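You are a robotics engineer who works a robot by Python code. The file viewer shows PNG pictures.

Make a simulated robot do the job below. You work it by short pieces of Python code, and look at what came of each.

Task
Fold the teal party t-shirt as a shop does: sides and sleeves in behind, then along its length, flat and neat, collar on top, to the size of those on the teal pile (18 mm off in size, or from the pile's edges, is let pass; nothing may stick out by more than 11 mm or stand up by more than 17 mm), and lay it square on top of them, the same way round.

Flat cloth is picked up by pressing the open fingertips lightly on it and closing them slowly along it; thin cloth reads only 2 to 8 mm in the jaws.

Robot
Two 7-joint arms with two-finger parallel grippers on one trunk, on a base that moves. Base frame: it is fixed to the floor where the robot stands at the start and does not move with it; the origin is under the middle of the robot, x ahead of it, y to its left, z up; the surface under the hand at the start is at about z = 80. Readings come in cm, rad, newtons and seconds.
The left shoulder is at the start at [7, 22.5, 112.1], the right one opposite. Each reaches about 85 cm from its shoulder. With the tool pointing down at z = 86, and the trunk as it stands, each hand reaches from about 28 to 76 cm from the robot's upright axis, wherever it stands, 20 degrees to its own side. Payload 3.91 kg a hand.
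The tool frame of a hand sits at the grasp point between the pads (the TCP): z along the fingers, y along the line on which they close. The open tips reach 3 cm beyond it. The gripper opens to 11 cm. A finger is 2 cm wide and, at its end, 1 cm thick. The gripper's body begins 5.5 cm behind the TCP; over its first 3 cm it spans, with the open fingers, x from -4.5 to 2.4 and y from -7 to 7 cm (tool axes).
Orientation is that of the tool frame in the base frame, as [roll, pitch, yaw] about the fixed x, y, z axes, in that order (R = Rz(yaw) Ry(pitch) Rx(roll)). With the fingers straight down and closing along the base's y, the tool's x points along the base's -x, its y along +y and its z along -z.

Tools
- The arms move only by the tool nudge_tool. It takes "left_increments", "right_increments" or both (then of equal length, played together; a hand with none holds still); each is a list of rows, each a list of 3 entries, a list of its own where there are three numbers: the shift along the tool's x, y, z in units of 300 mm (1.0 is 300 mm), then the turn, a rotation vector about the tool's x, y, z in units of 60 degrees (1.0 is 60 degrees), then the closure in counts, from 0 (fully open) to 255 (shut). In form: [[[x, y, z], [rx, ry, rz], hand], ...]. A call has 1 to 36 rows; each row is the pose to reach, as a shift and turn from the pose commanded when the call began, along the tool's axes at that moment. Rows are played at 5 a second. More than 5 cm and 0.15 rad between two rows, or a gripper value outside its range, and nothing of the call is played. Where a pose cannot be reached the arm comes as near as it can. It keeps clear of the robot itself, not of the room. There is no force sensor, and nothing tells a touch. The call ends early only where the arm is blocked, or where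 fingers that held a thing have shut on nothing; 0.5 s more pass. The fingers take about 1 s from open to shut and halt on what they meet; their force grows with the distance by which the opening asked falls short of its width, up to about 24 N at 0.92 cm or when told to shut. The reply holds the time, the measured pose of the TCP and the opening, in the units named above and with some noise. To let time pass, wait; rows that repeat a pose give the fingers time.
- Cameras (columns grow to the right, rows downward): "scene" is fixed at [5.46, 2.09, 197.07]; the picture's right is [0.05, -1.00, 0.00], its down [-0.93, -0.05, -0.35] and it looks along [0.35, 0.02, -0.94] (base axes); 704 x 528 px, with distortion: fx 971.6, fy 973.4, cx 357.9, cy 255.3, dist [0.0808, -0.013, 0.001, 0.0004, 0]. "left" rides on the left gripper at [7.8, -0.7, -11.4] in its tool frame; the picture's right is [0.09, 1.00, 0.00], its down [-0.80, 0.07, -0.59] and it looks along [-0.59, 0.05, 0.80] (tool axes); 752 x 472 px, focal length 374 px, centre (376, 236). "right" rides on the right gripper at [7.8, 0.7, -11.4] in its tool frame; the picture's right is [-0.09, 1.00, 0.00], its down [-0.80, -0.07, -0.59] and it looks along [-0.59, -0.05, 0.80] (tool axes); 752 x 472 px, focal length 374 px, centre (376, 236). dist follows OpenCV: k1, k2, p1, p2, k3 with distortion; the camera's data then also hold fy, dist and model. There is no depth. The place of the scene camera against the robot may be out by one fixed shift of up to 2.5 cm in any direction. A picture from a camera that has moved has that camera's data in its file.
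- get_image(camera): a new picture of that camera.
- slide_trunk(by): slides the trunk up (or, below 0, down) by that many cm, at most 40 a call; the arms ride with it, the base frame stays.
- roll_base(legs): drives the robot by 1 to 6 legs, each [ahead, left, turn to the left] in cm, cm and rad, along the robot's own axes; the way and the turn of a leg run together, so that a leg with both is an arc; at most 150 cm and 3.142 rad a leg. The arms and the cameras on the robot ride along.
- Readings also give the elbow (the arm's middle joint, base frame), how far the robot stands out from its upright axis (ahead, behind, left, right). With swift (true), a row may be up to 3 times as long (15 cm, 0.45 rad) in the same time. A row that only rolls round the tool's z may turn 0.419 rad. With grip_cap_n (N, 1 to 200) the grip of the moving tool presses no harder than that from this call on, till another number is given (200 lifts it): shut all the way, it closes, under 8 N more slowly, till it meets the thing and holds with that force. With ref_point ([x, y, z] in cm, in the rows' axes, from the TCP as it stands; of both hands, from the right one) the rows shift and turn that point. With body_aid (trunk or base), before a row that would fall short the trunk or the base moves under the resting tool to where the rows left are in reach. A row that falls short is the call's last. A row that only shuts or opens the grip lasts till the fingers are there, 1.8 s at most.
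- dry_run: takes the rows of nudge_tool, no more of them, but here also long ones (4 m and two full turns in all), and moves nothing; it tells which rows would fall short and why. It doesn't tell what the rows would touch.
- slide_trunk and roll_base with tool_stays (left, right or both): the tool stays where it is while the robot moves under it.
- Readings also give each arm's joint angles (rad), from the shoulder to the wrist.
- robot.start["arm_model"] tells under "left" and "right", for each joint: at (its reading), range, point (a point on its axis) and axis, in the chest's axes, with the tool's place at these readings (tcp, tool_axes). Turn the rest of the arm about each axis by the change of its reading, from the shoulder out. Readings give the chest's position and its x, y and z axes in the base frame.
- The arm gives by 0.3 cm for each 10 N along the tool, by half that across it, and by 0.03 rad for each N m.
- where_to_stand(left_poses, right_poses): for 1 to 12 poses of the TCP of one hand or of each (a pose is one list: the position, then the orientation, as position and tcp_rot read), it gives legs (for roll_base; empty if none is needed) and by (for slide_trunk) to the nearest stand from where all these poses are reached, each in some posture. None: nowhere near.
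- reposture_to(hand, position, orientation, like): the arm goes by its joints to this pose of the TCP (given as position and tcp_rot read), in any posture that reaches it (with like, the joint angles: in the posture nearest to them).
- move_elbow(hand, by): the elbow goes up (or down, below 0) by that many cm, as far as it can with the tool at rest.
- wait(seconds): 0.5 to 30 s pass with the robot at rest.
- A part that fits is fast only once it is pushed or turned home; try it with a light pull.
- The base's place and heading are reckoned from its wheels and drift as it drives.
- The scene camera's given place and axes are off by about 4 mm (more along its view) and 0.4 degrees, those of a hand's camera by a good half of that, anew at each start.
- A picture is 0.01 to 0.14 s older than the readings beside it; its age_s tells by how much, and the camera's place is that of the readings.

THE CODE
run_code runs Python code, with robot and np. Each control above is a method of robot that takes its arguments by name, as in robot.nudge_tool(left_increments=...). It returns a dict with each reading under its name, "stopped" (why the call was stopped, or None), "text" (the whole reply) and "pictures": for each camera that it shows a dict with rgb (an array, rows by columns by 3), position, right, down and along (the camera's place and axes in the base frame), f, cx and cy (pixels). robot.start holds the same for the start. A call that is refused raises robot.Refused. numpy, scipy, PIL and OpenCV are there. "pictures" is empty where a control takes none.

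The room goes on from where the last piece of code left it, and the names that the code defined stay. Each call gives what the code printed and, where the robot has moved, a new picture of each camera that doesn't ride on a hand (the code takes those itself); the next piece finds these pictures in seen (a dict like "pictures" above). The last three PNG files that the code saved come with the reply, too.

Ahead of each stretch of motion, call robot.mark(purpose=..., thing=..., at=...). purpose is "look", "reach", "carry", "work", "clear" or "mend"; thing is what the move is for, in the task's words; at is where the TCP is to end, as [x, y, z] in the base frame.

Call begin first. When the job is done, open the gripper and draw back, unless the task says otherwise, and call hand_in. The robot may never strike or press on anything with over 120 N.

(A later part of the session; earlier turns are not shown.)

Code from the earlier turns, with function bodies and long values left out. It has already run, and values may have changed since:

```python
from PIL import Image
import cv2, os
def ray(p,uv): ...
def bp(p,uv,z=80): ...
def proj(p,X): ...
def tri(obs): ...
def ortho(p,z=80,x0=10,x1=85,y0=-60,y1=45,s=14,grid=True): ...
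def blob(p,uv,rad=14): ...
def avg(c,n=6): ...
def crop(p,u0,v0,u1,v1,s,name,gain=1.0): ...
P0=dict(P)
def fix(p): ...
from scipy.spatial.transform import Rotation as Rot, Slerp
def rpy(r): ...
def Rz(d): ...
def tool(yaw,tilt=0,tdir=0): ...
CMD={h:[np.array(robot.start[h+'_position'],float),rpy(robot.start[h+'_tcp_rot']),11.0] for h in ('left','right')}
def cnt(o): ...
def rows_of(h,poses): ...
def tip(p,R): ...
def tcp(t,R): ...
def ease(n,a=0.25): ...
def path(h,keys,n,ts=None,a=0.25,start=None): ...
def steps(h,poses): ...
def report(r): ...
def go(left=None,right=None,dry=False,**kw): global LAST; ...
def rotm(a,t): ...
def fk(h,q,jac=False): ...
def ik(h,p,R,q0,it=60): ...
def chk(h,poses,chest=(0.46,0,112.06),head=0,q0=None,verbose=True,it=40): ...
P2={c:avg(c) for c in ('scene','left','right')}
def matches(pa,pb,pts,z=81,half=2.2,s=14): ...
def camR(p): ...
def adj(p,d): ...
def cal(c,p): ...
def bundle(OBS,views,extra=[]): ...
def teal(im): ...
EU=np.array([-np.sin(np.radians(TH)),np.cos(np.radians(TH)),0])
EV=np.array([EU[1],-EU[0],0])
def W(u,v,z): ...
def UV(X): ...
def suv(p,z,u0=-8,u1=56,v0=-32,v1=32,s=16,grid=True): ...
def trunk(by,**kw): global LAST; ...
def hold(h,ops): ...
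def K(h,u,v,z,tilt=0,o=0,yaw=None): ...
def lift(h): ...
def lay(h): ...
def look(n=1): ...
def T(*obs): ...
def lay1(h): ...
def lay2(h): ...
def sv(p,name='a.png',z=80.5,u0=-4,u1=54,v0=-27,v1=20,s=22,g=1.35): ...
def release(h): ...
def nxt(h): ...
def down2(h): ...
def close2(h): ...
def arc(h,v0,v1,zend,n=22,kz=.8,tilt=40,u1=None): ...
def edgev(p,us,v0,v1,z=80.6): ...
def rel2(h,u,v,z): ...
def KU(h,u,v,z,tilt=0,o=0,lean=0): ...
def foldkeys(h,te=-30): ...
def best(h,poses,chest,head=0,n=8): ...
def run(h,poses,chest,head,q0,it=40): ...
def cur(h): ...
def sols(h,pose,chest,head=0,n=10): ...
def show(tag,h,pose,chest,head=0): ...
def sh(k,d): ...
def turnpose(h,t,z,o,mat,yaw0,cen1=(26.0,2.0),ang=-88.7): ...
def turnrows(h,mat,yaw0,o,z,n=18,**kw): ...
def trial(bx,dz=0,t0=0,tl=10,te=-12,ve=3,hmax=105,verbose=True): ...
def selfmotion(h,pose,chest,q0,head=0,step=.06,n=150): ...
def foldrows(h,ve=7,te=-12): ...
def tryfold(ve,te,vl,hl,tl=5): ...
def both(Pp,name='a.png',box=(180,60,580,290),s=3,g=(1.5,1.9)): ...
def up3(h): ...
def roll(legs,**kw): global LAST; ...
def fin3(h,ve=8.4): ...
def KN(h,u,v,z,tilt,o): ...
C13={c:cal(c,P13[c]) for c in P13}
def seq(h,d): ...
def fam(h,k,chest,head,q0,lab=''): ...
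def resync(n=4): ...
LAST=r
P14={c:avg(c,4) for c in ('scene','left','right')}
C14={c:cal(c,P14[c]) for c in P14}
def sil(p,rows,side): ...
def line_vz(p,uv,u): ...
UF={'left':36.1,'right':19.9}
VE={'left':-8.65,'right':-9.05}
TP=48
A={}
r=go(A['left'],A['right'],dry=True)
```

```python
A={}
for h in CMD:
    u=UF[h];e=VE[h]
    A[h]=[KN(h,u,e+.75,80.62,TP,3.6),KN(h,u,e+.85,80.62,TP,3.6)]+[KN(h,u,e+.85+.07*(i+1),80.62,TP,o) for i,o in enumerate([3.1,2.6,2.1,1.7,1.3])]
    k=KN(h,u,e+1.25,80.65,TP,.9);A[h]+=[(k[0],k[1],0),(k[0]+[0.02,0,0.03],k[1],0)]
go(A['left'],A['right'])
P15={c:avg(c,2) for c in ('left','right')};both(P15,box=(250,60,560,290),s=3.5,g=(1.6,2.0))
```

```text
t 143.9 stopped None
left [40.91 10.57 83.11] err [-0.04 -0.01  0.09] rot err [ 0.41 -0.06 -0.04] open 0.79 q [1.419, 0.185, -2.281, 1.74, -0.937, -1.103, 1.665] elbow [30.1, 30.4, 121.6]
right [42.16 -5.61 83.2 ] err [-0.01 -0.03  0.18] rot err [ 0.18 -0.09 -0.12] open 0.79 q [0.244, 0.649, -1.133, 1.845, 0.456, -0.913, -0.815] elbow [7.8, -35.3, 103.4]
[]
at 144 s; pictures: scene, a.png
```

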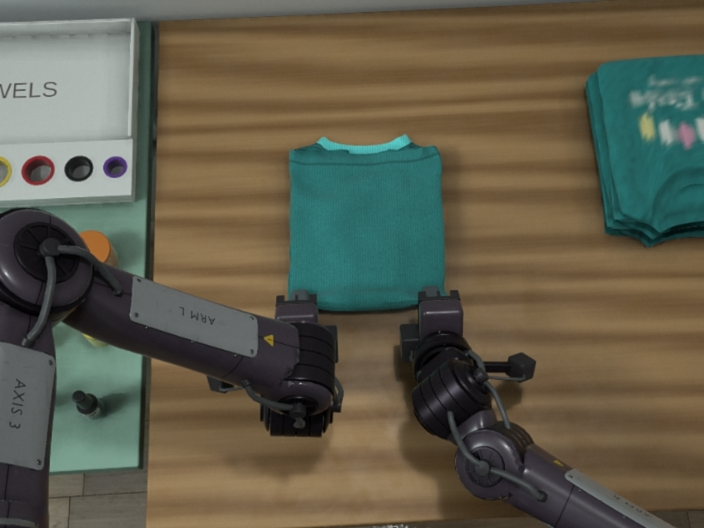

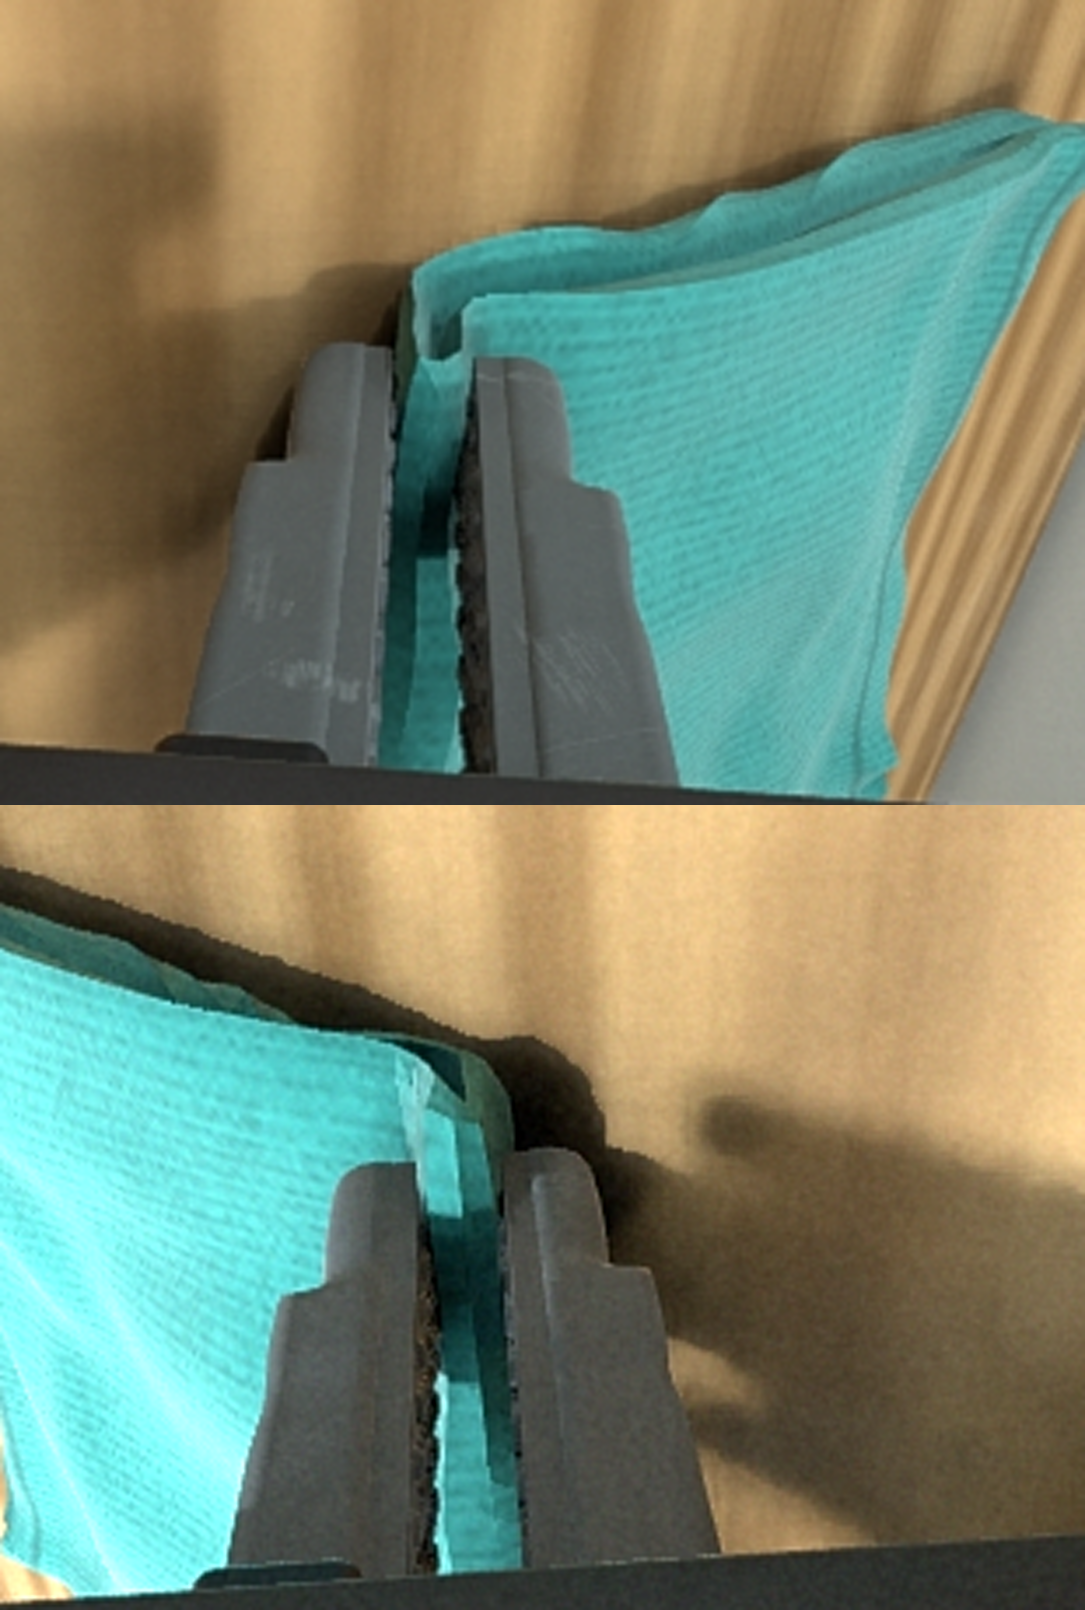

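```python
PU={'left':-5.45,'right':-21.65}
B0=np.array([*LAST['robot x, y, heading'][:2],0]);B1=np.array([-5.9,-28,0]);B2=np.array([13,-28,0]);print(B0)
def lift4(h):
    u=UF[h];v0=UV(tip(CMD[h][0],CMD[h][1]))[0,1];top=sh(K(h,PU[h],-6.3,108.5,55),B1-B0)
    return [K(h,u,v0+.3,84.5,48),K(h,u,-5,95,50),K(h,u-.7,-2.5,105.5,54),top]
A={h:path(h,lift4(h),22,a=.2) for h in CMD}
go(A['left'],A['right'],dry=True);print(A['left'][-1][0]-B0,A['right'][-1][0]-B0)
D={}
for h in CMD:
    a=A[h][2::3]+A[h][-1:]
    for k,b in [(K(h,PU[h],-3,105.5,54),B1),(K(h,PU[h],3,104.5,52),B1),(K(h,PU[h],8.3,101.2,46),B1),(K(h,PU[h],13,97.2,40),B1),(K(h,PU[h],13,97.2,40),B2),(K(h,PU[h],18,92,22),B2),(K(h,PU[h],22,88,3),B2),(KN(h,PU[h],25,87.6,30,5),B2)]:
        a+=path(h,[sh(k,b-B0)],3,start=a[-1],a=.05)
    D[h]=a
print(robot.dry_run(left_increments=rows_of('left',D['left']),right_increments=rows_of('right',D['right']))['text'])
```

```text
[-5.92  3.87  0.  ]
left max step [2.2  0.01]
right max step [2.21 0.01]
every row is in reach
[ 51.54  -2.71 110.22] [ 53.15 -18.83 110.22]
every row is in reach
at 144 s; pictures: scene
```

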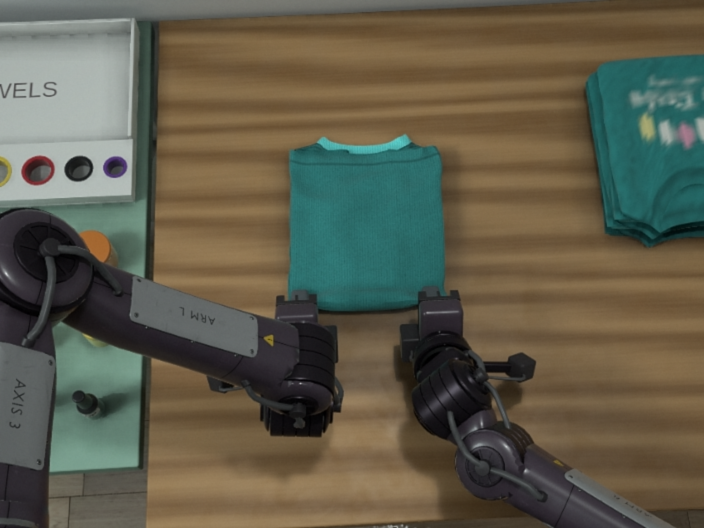

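```python
robot.mark(purpose='carry',thing='folded teal party t-shirt to the teal pile',at=K('left',PU['left'],22,88,3)[0].tolist())
go(A['left'],A['right'])
P16=look(1);C16={c:cal(c,P16[c]) for c in P16}
```

```text
t 149.5 stopped None
left [ 45.56   1.1  110.23] err [-0.06 -0.06  0.01] rot err [ 0.41 -0.06 -0.21] open 0.77 q [2.234, -0.147, -2.11, 1.88, -1.262, -0.393, 2.103] elbow [24.7, 20.3, 144.7]
right [ 47.15 -15.01 110.33] err [-0.08 -0.05  0.11] rot err [ 0.18 -0.08 -0.23] open 0.74 q [0.051, -0.061, 0.012, 2.3, -0.283, -1.382, -1.4] elbow [4.4, -16.8, 97.6]
[]
at 150 s; pictures: scene, s.png, h.png
```

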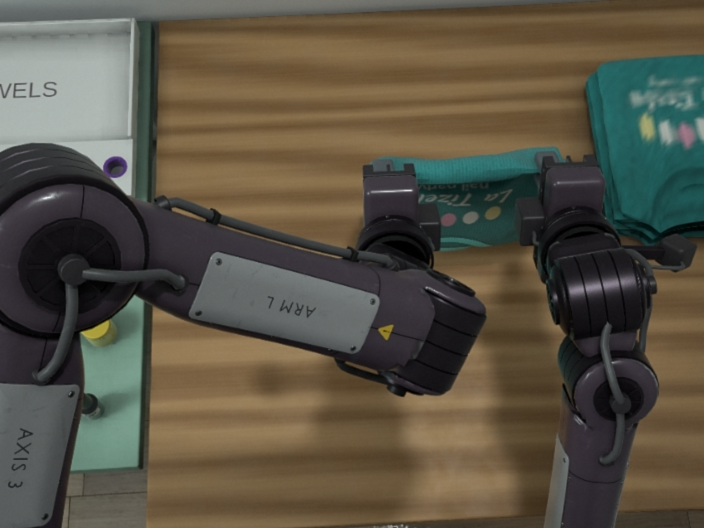

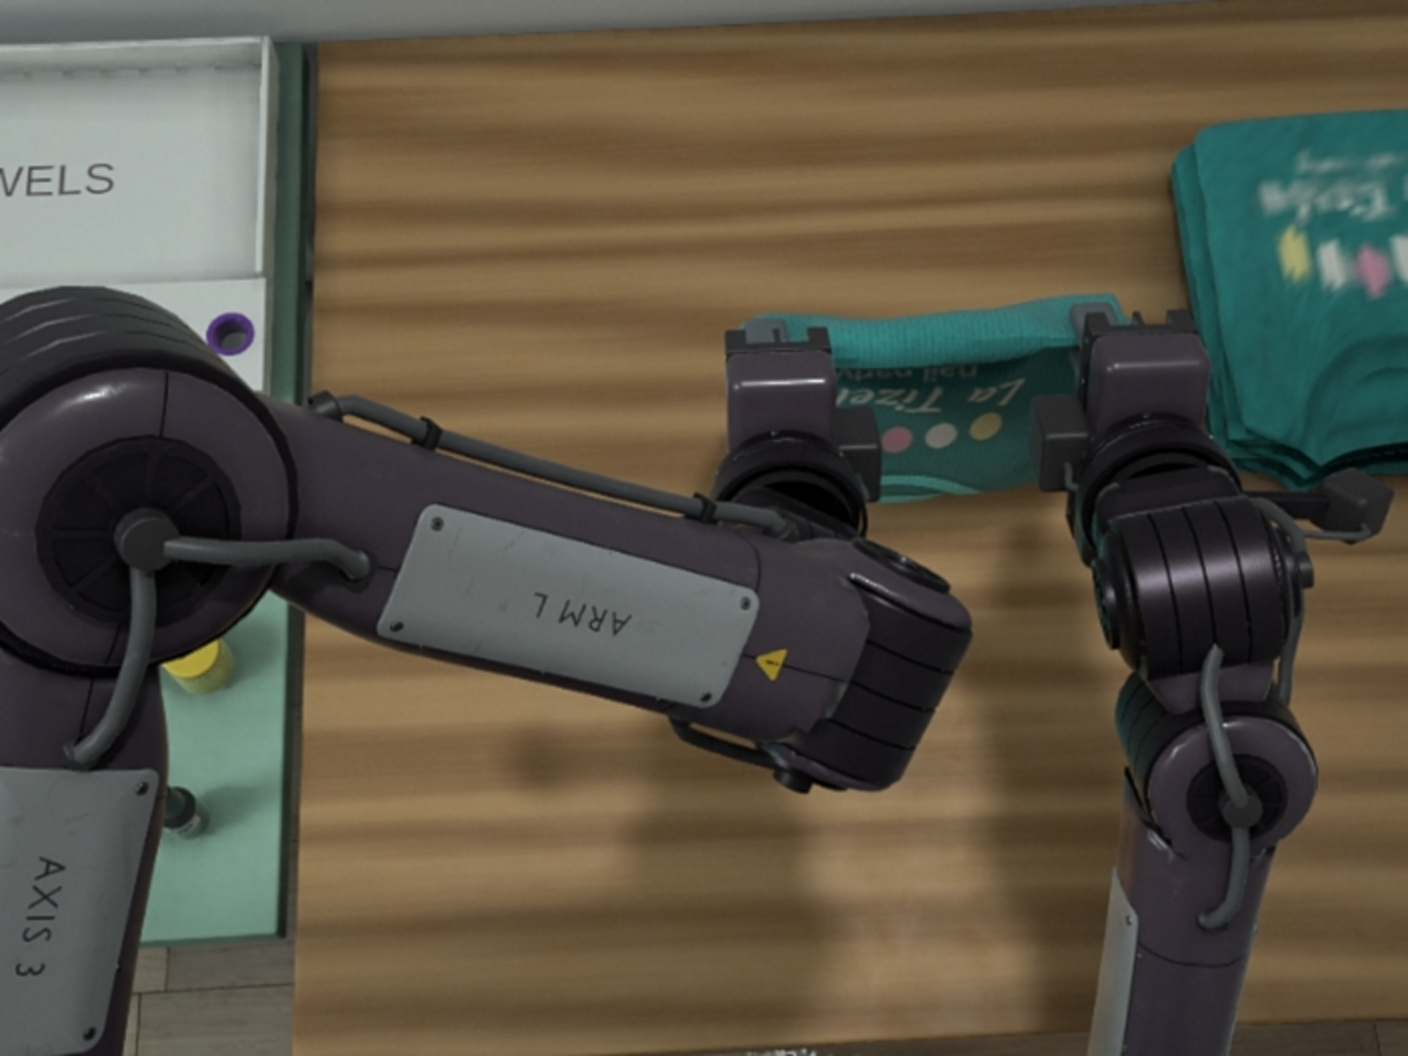

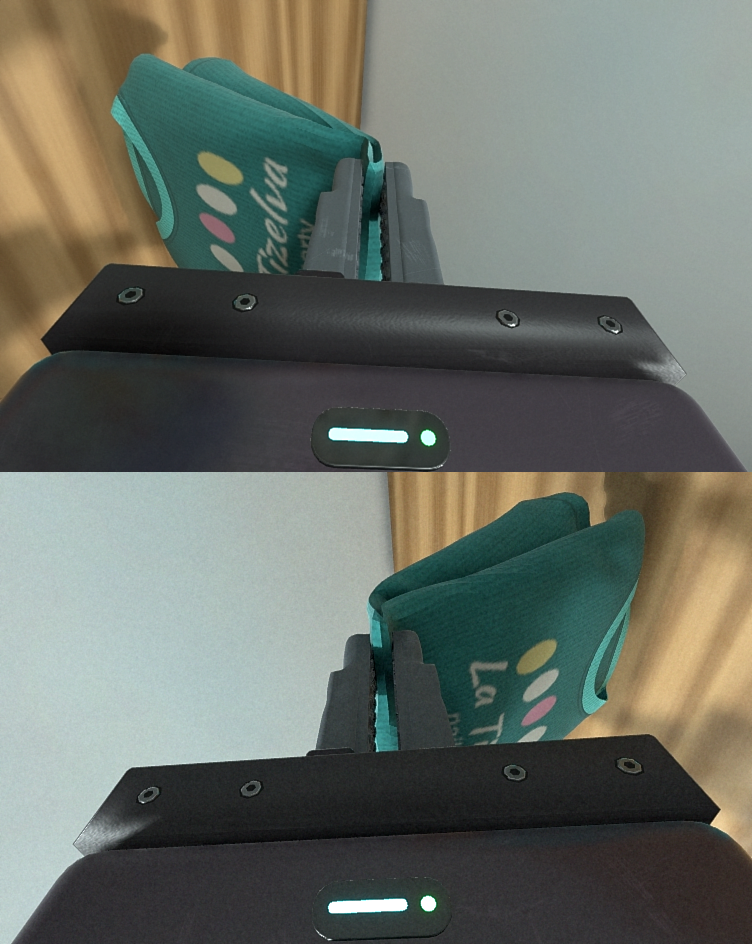

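```python
crop(P16['left'],90,30,410,280,4,'a.png',1.8);crop(P16['right'],350,0,670,280,4,'b.png',2.0)
def onu(p,uv,u):
    o=np.array(p['position']);d=ray(p,uv)[0];t=(u-UV(o)[0,0])/(d@EU);X=o+d*t;return np.r_[UV(X)[0],X[2]]
for h in CMD: t_=tip(np.array(LAST[h+'_position']),rpy(LAST[h+'_tcp_rot']));print(h,UV(t_),t_[2])
uL=UV(tip(CMD['left'][0],CMD['left'][1]))[0,0];uR=UV(tip(CMD['right'][0],CMD['right'][1]))[0,0]
print('left: collar tip',onu(C16['left'],(111,108),uL-3.3),'shoulder',onu(C16['left'],(140,55),uL+.8),'hem',onu(C16['left'],(205,58),uL+.8))
print('right: shoulder',onu(C16['right'],(638,40),uR-1.2),'hem',onu(C16['right'],(580,22),uR-1.6),'far collar tip',onu(C16['right'],(607,228),uL-3.3))
T((C16['left'],(111,108)),(C16['right'],(607,228)))
for n,a,b in [('pink',(218,228),(539,238)),('yellow L',(221,168),None),('white',(217,199),(0,0))][:1]: print(n);T((C16['left'],a),(C16['right'],b))
```

```text
left [[26.21 -3.21]] 108.51339834504192
right [[10.02 -3.23]] 108.6133640123336
left: collar tip [22.96 -2.35 83.1 ] shoulder [27.06 -0.5  86.02] hem [27.06  2.55 89.15]
right: shoulder [ 8.86 -1.15 84.66] hem [ 8.46  5.29 81.51] far collar tip [22.96 -3.83 86.65]
uvz [23.76 -3.34] 85.51 [array([-0.8,  0.1]), array([-0.6, -0.2])]
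pink
uvz [18.77 -3.87] 96.97 [array([-0.2,  0. ]), array([-0.2, -0. ])]
at 150 s; pictures: a.png, b.png
```

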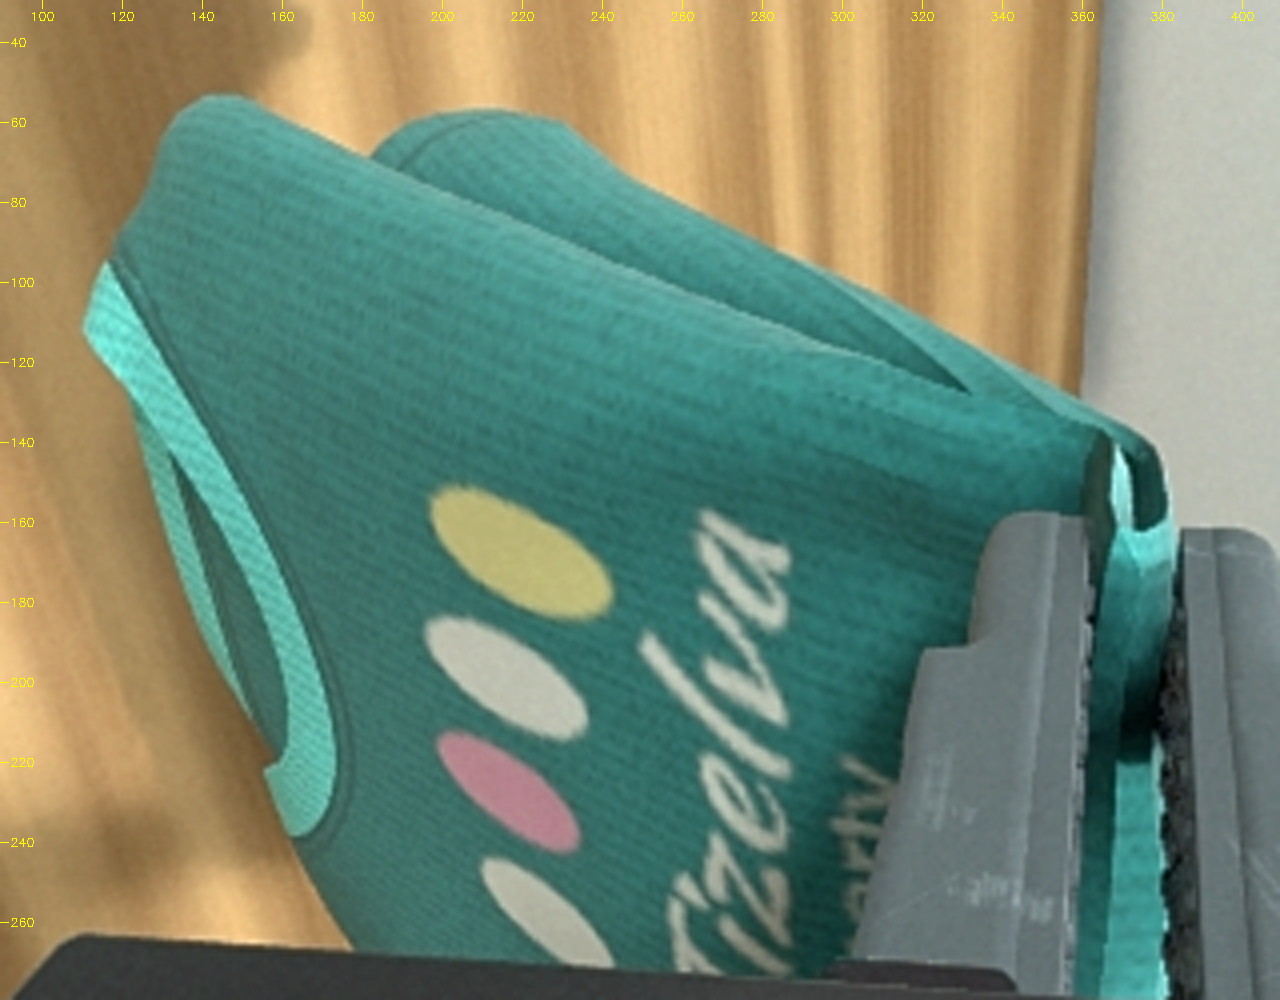

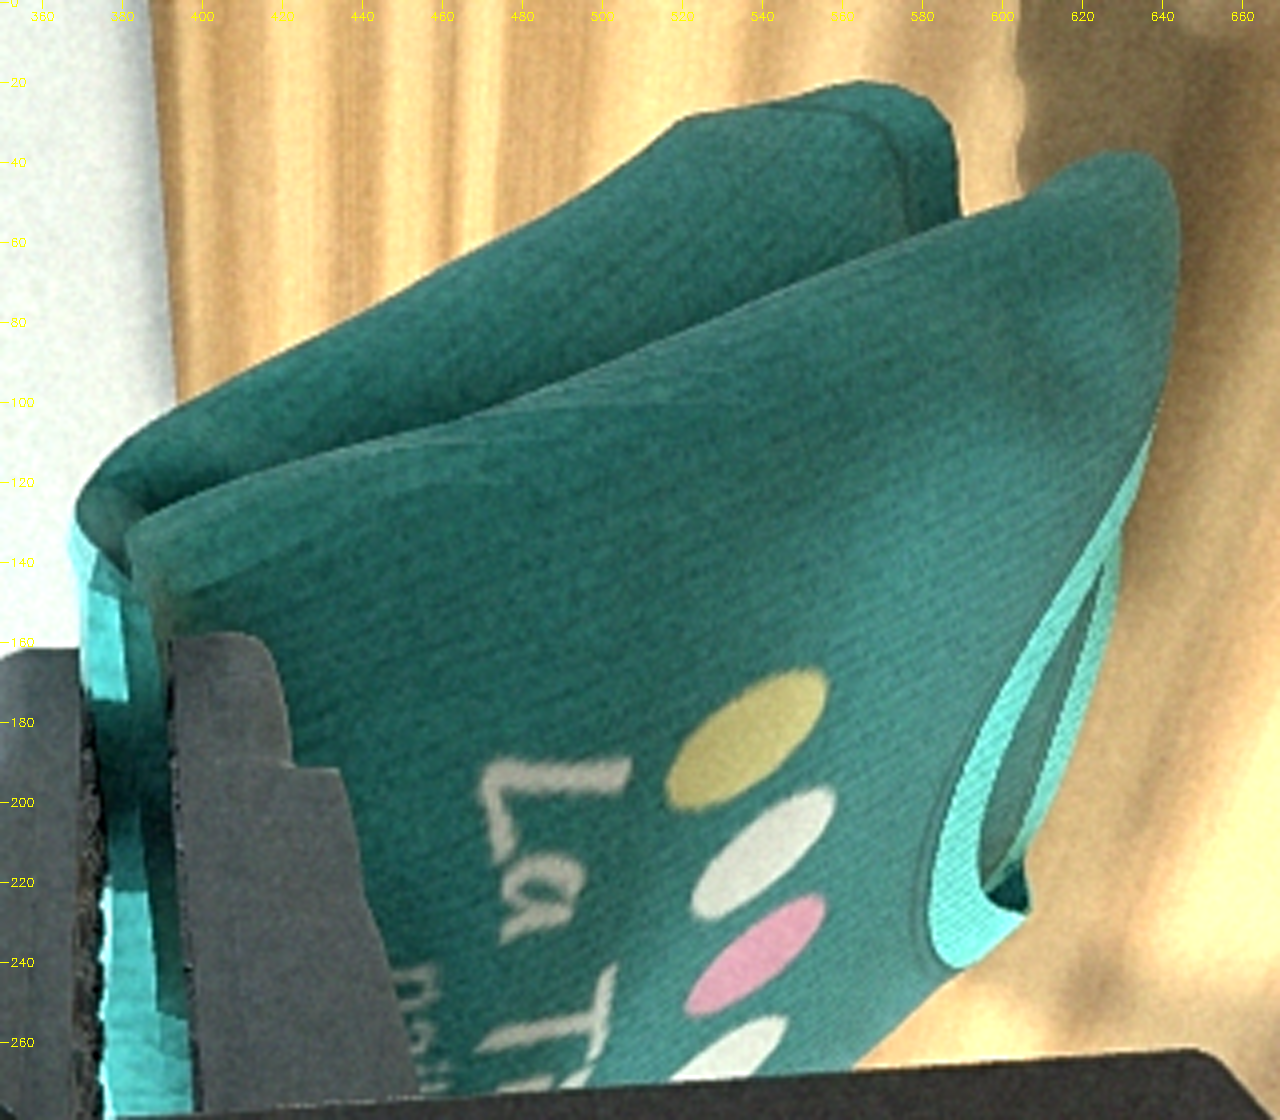

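```python
roll([[-3.8,-31.9,0]])
resync(1)
P17=look(1);C17={c:cal(c,P17[c]) for c in P17};report(LAST)
```

```text
base [-5.92  3.87  0.  ] [ -9.66 -27.74   0.  ] [57.0, 26.0, 29.0, 30.0]
t 152.5 stopped None
left [ 41.93 -30.54 110.23] err [ 0.05 -0.09  0.01] rot err [ 0.52 -0.04 -0.09] open 0.77 q [2.234, -0.147, -2.11, 1.878, -1.262, -0.393, 2.103] elbow [21.1, -11.3, 144.7]
right [ 43.58 -46.67 110.27] err [ 0.09 -0.1   0.05] rot err [ 0.31 -0.18 -0.12] open 0.74 q [0.049, -0.063, 0.016, 2.3, -0.284, -1.381, -1.401] elbow [0.8, -48.4, 97.6]
t 152.5 stopped None
left [ 41.93 -30.54 110.23] err [-0.06  0.    0.01] rot err [ 0.52 -0.04 -0.  ] open 0.77 q [2.234, -0.147, -2.11, 1.878, -1.262, -0.393, 2.103] elbow [21.1, -11.3, 144.7]
right [ 43.58 -46.67 110.27] err [-0.06  0.    0.05] rot err [ 0.31 -0.18 -0.  ] open 0.74 q [0.049, -0.063, 0.016, 2.3, -0.284, -1.381, -1.401] elbow [0.8, -48.4, 97.6]
at 153 s; pictures: scene, s.png, h.png
```

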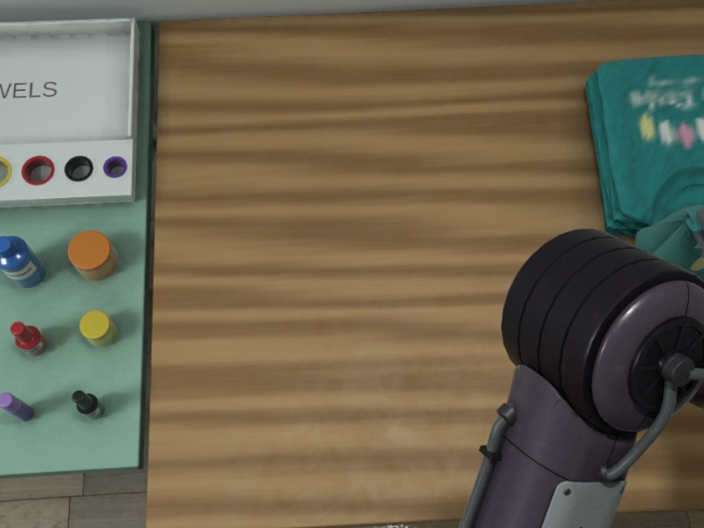

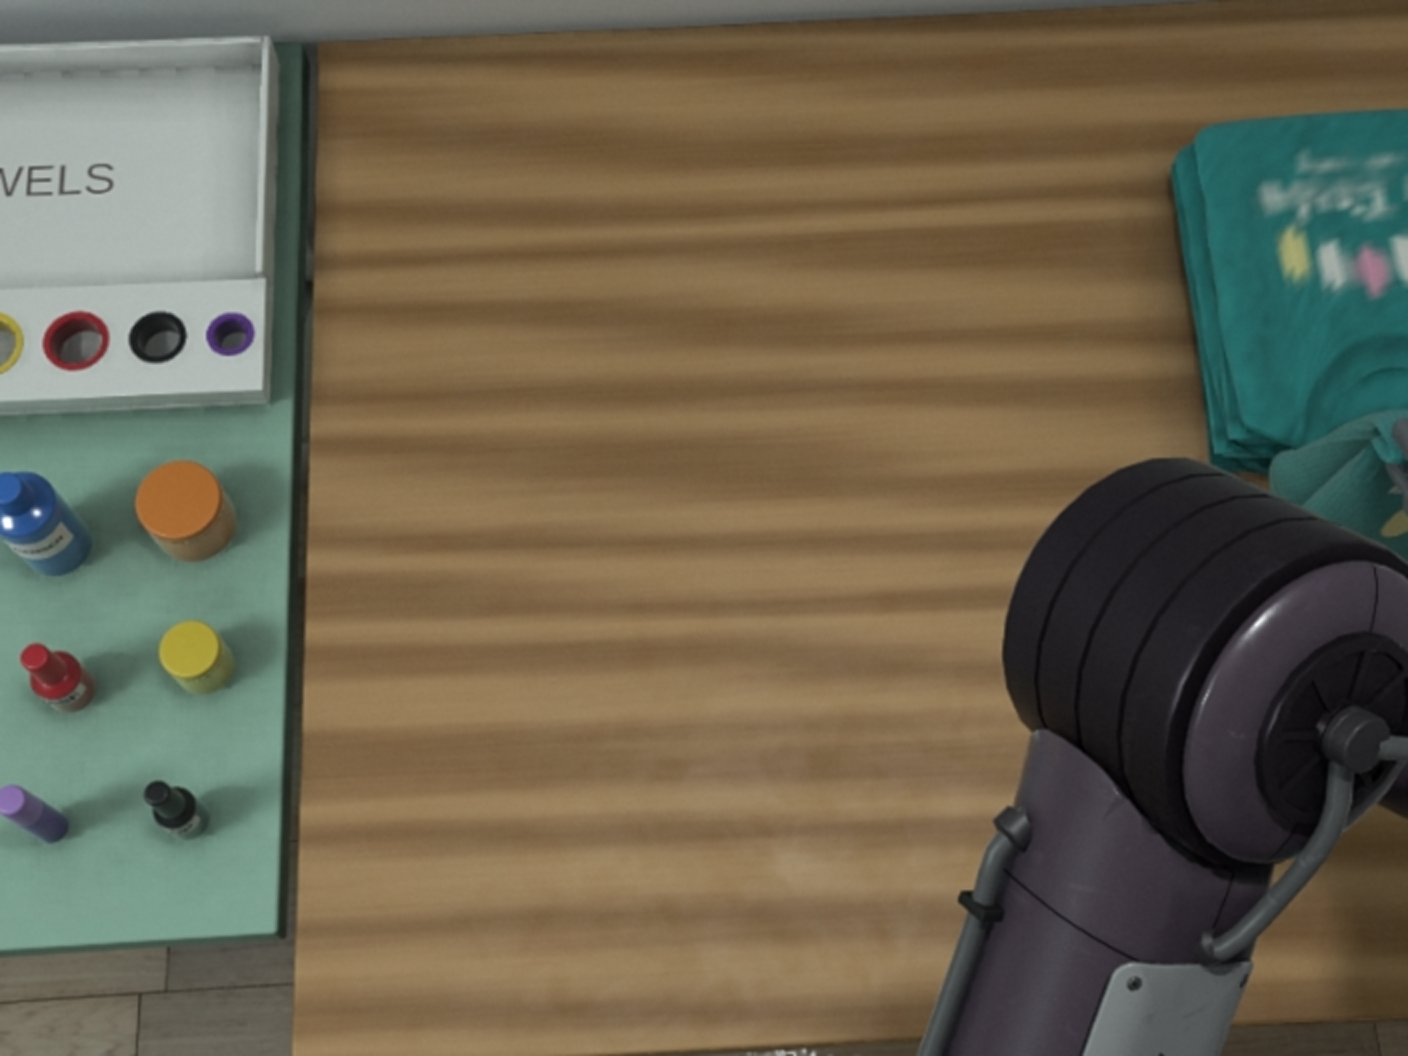

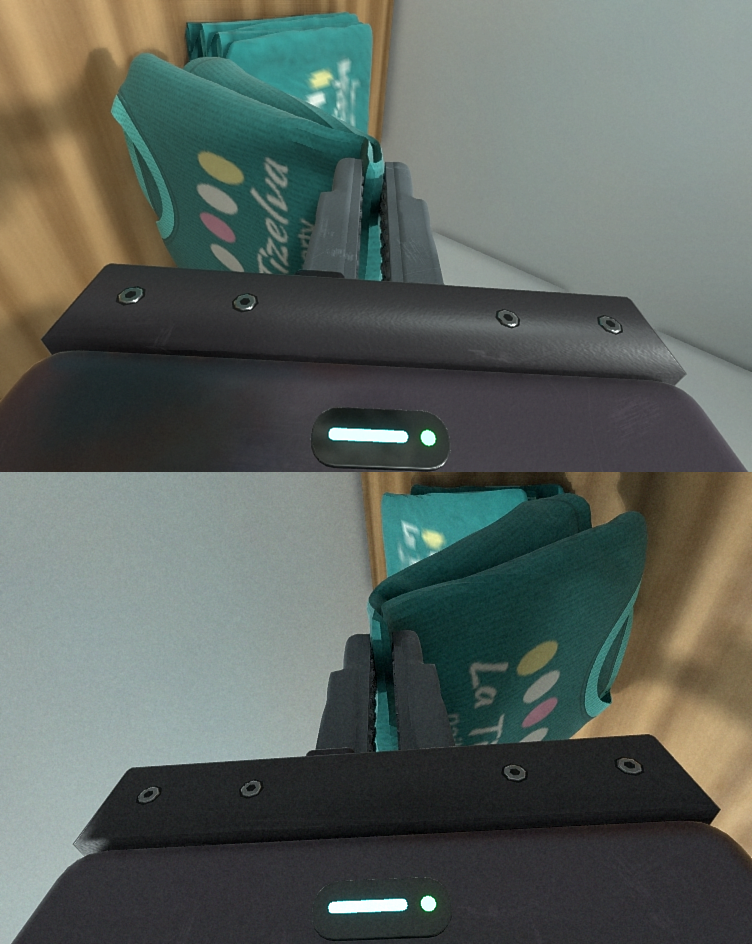

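```python
R2c=cal('right',P2['right'])
def ycent(p,box):
    u0,v0,u1,v1=box;im=p['rgb'][v0:v1,u0:u1].astype(float);w=np.clip(im[...,0]-im[...,2]-8,0,None)*(im[...,1]>im[...,0]-5);yy,xx=np.mgrid[v0:v1,u0:u1];return np.array([(w*xx).sum(),(w*yy).sum()])/w.sum()
yl2=ycent(R2c,(435,130,468,182));yr2=ycent(R2c,(343,152,376,198))
print('yellow L',tri([(R2c,yl2),(cal('right',P0['right']),ycent(P0['right'],(238,250,264,284)))]))
for z in (85.2,85.5):
    print(z,'before',UV(bp(R2c,[yl2,yr2],z)).tolist(),'now',UV(bp(C17['left'],ycent(C17['left'],(308,66,334,92)),z)),UV(bp(C17['right'],ycent(C17['right'],(420,55,447,76)),z)))
Image.fromarray(np.clip(np.hstack([suv(p,85.2,-27,0,-5,27,20) for p in (C17['left'],R2c,C17['right'])])*1.6,0,255).astype(np.uint8)).save('a.png')
for h in CMD: t_=tip(np.array(LAST[h+'_position']),rpy(LAST[h+'_tcp_rot']));print(h,UV(t_),t_[2])
print('table back edge',UV(bp(C17['left'],[(390,20),(384,120)],80.02)),UV(bp(C17['right'],[(363,10),(371,100)],80.02)))
```

```text
yellow L (array([ 66.94, -32.24,  85.51]), [array([-0.1, -0.2]), array([0.1, 0.2])])
85.2 before [[-9.050917099627718, 12.453170213311383], [-18.430731767814777, 12.683616776681925]] now [[-8.85 13.03]] [[-17.92  13.31]]
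85.5 before [[-9.088090089236745, 12.305425844643956], [-18.38583863132929, 12.533856178760862]] now [[-8.74 12.69]] [[-18.03  12.97]]
left [[-4.9  -9.97]] 108.51342581104376
right [[-21.12  -9.93]] 108.55830173758544
table back edge [[ -4.52  35.3 ]
 [-20.77  36.32]] [[-22.39  35.16]
 [ -8.54  35.52]]
at 153 s; pictures: a.png
```

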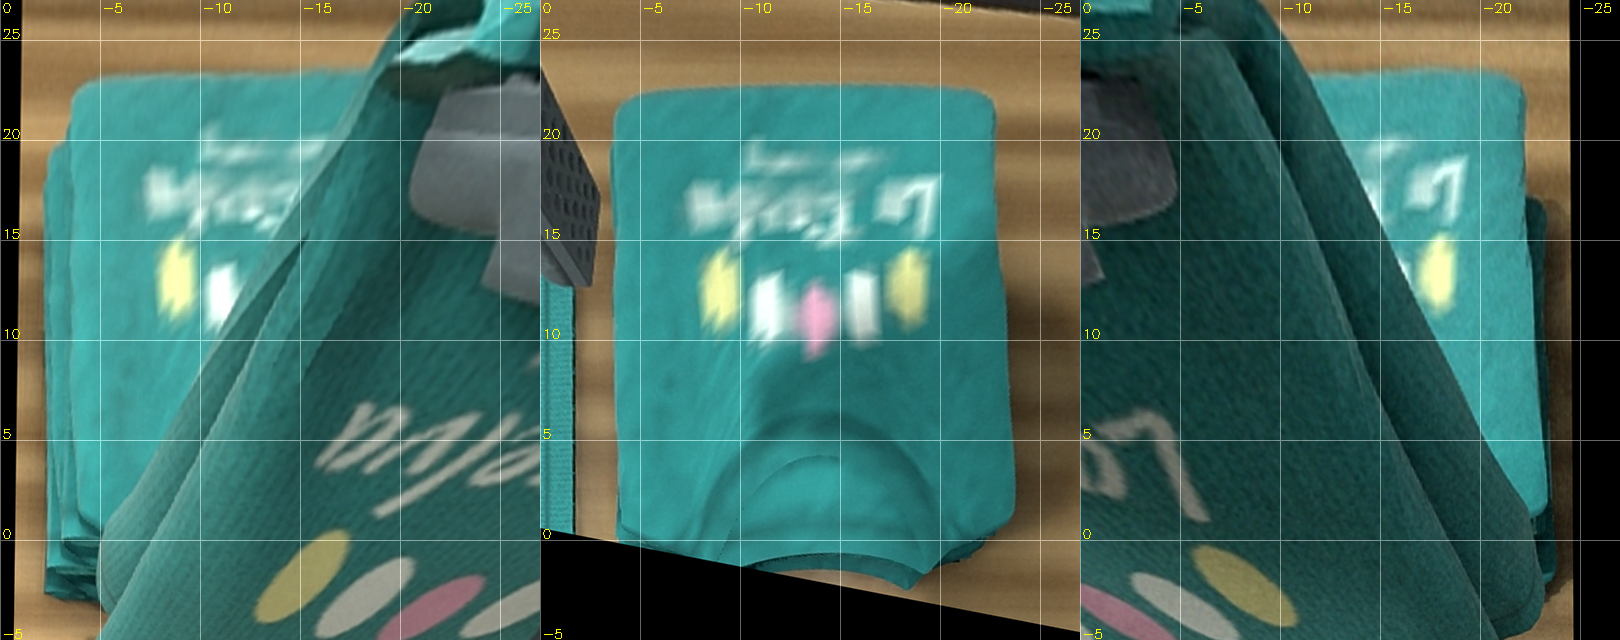

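```python
def KP(h,um,v,z,t,o=0,sk=0.0): return K(h,um+(8.1 if h=='left' else -8.1),v+(-sk/2 if h=='left' else sk/2),z,t,o)
A={h:path(h,[KP(h,-13.5,-9.6,105.2,54),KP(h,-13.7,-7,104.2,54),KP(h,-13.7,-1,104.1,53),KP(h,-13.65,3.5,103.5,51,sk=.1)],16,a=.2) for h in CMD}
r=go(A['left'],A['right'],dry=True)
if 'every row' in r['text']:
    go(A['left'],A['right'])
    P18=look(1);C18={c:cal(c,P18[c]) for c in P18}
    crop(P18['left'],20,0,410,290,3.4,'s.png',1.7);crop(P18['right'],350,0,740,290,3.4,'h.png',1.9)
```

```text
left max step [1.47 0.01]
right max step [1.49 0.01]
every row is in reach
t 157.0 stopped None
left [ 55.45 -29.75 105.42] err [-0.03  0.08  0.03] rot err [ 0.56 -0.37  0.08] open 0.77 q [1.955, -0.079, -2.215, 1.388, -0.986, -0.41, 1.587] elbow [25.3, -9.1, 137.5]
right [ 57.13 -45.78 105.46] err [-0.06  0.16  0.07] rot err [ 0.2  -0.29 -0.  ] open 0.74 q [0.386, 0.03, -0.054, 1.744, -0.222, -1.22, -1.358] elbow [10.5, -51.0, 100.5]
[]
at 157 s; pictures: scene, s.png, h.png
```

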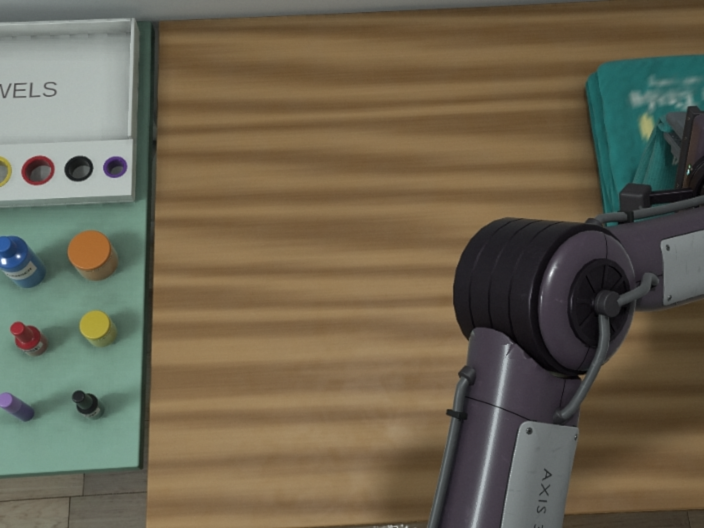

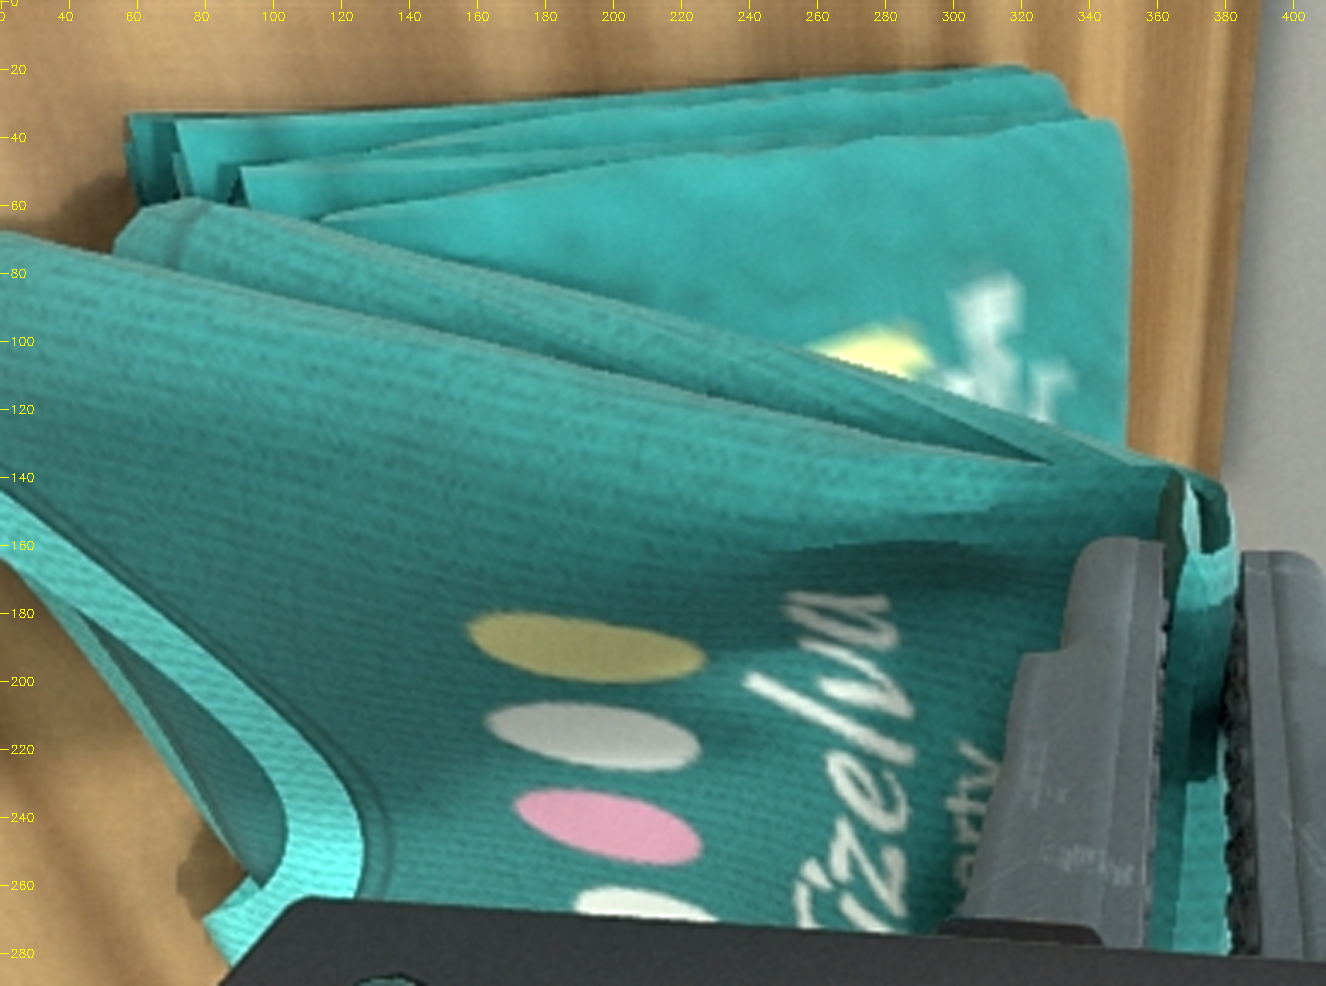

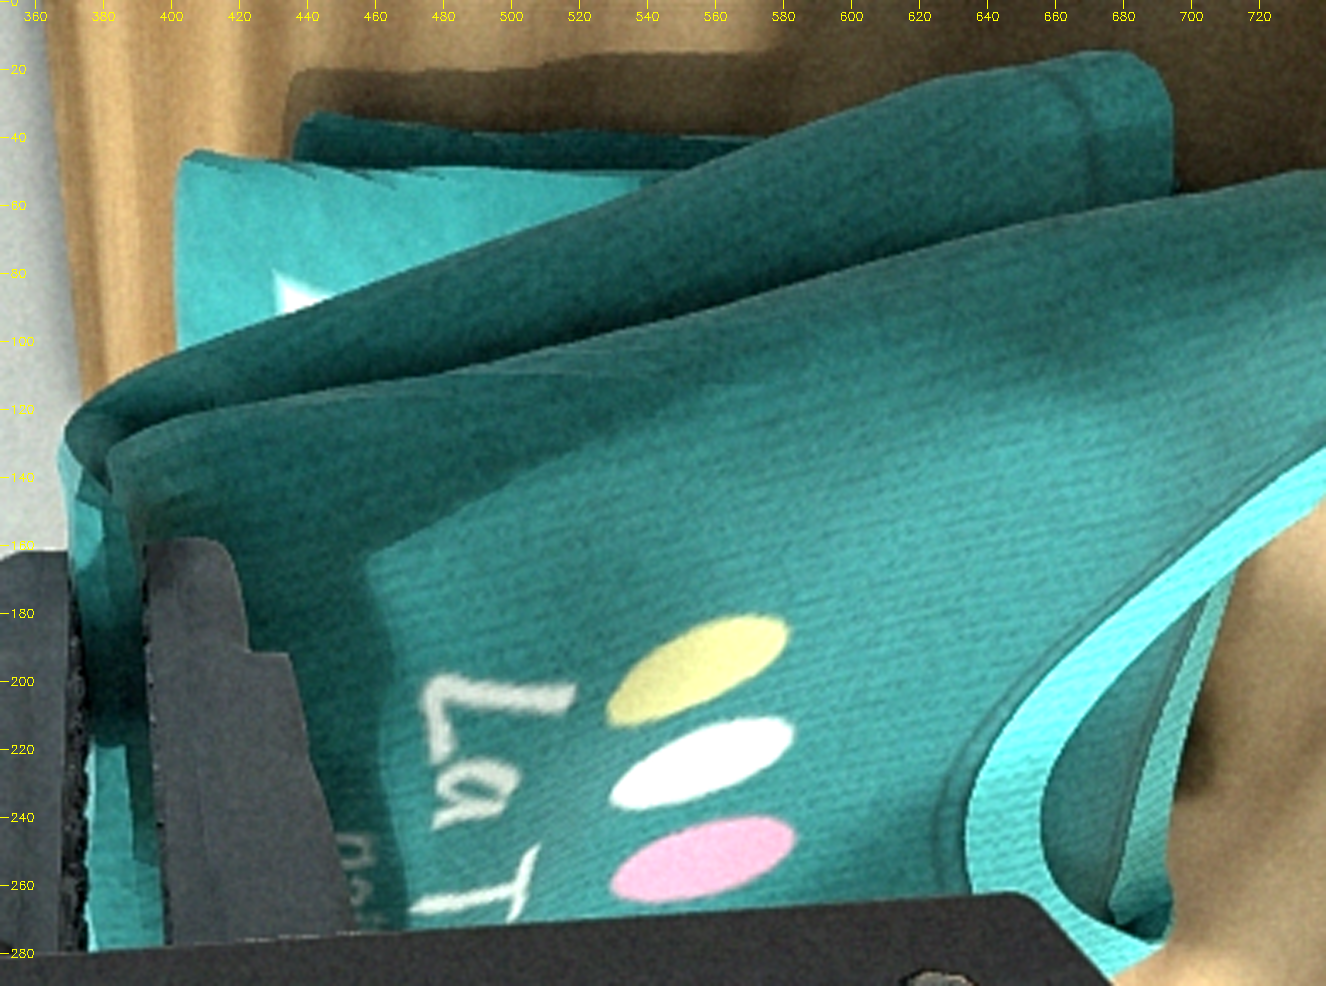

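```python
P19=look(4); C19={c:cal(c,P19[c]) for c in P19}
print(LAST['text'])
```

```text
t: 157.0
left_position: [55.45, -29.75, 105.42]
left_tcp_rot: [2.244, -0.009, 1.672]
left_opening: 0.77
left_joint angles: [1.955, -0.079, -2.215, 1.388, -0.986, -0.41, 1.587]
left_elbow: [25.3, -9.1, 137.5]
right_position: [57.13, -45.78, 105.46]
right_tcp_rot: [-2.246, 0.003, -1.471]
right_opening: 0.74
right_joint angles: [0.386, 0.03, -0.054, 1.744, -0.222, -1.22, -1.358]
right_elbow: [10.5, -51.0, 100.5]
left joints allow a turn about the tool's z of: [1.396, -4.712]
right joints allow a turn about the tool's z of: [0.873, -4.014]
trunk travel left (down, up): [-76.9, 17.1]
robot x, y, heading: [-9.65, -27.74, 0.001]
stands out: [70.0, 26.0, 29.0, 29.0]
chest position: [-9.09, -27.86, 127.47]
chest axes: [[1.0, 0.0025, -0.0047], [-0.0025, 1.0, 0.0008], [0.0047, -0.0008, 1.0]]
at 157 s; pictures: s.png, h.png
```

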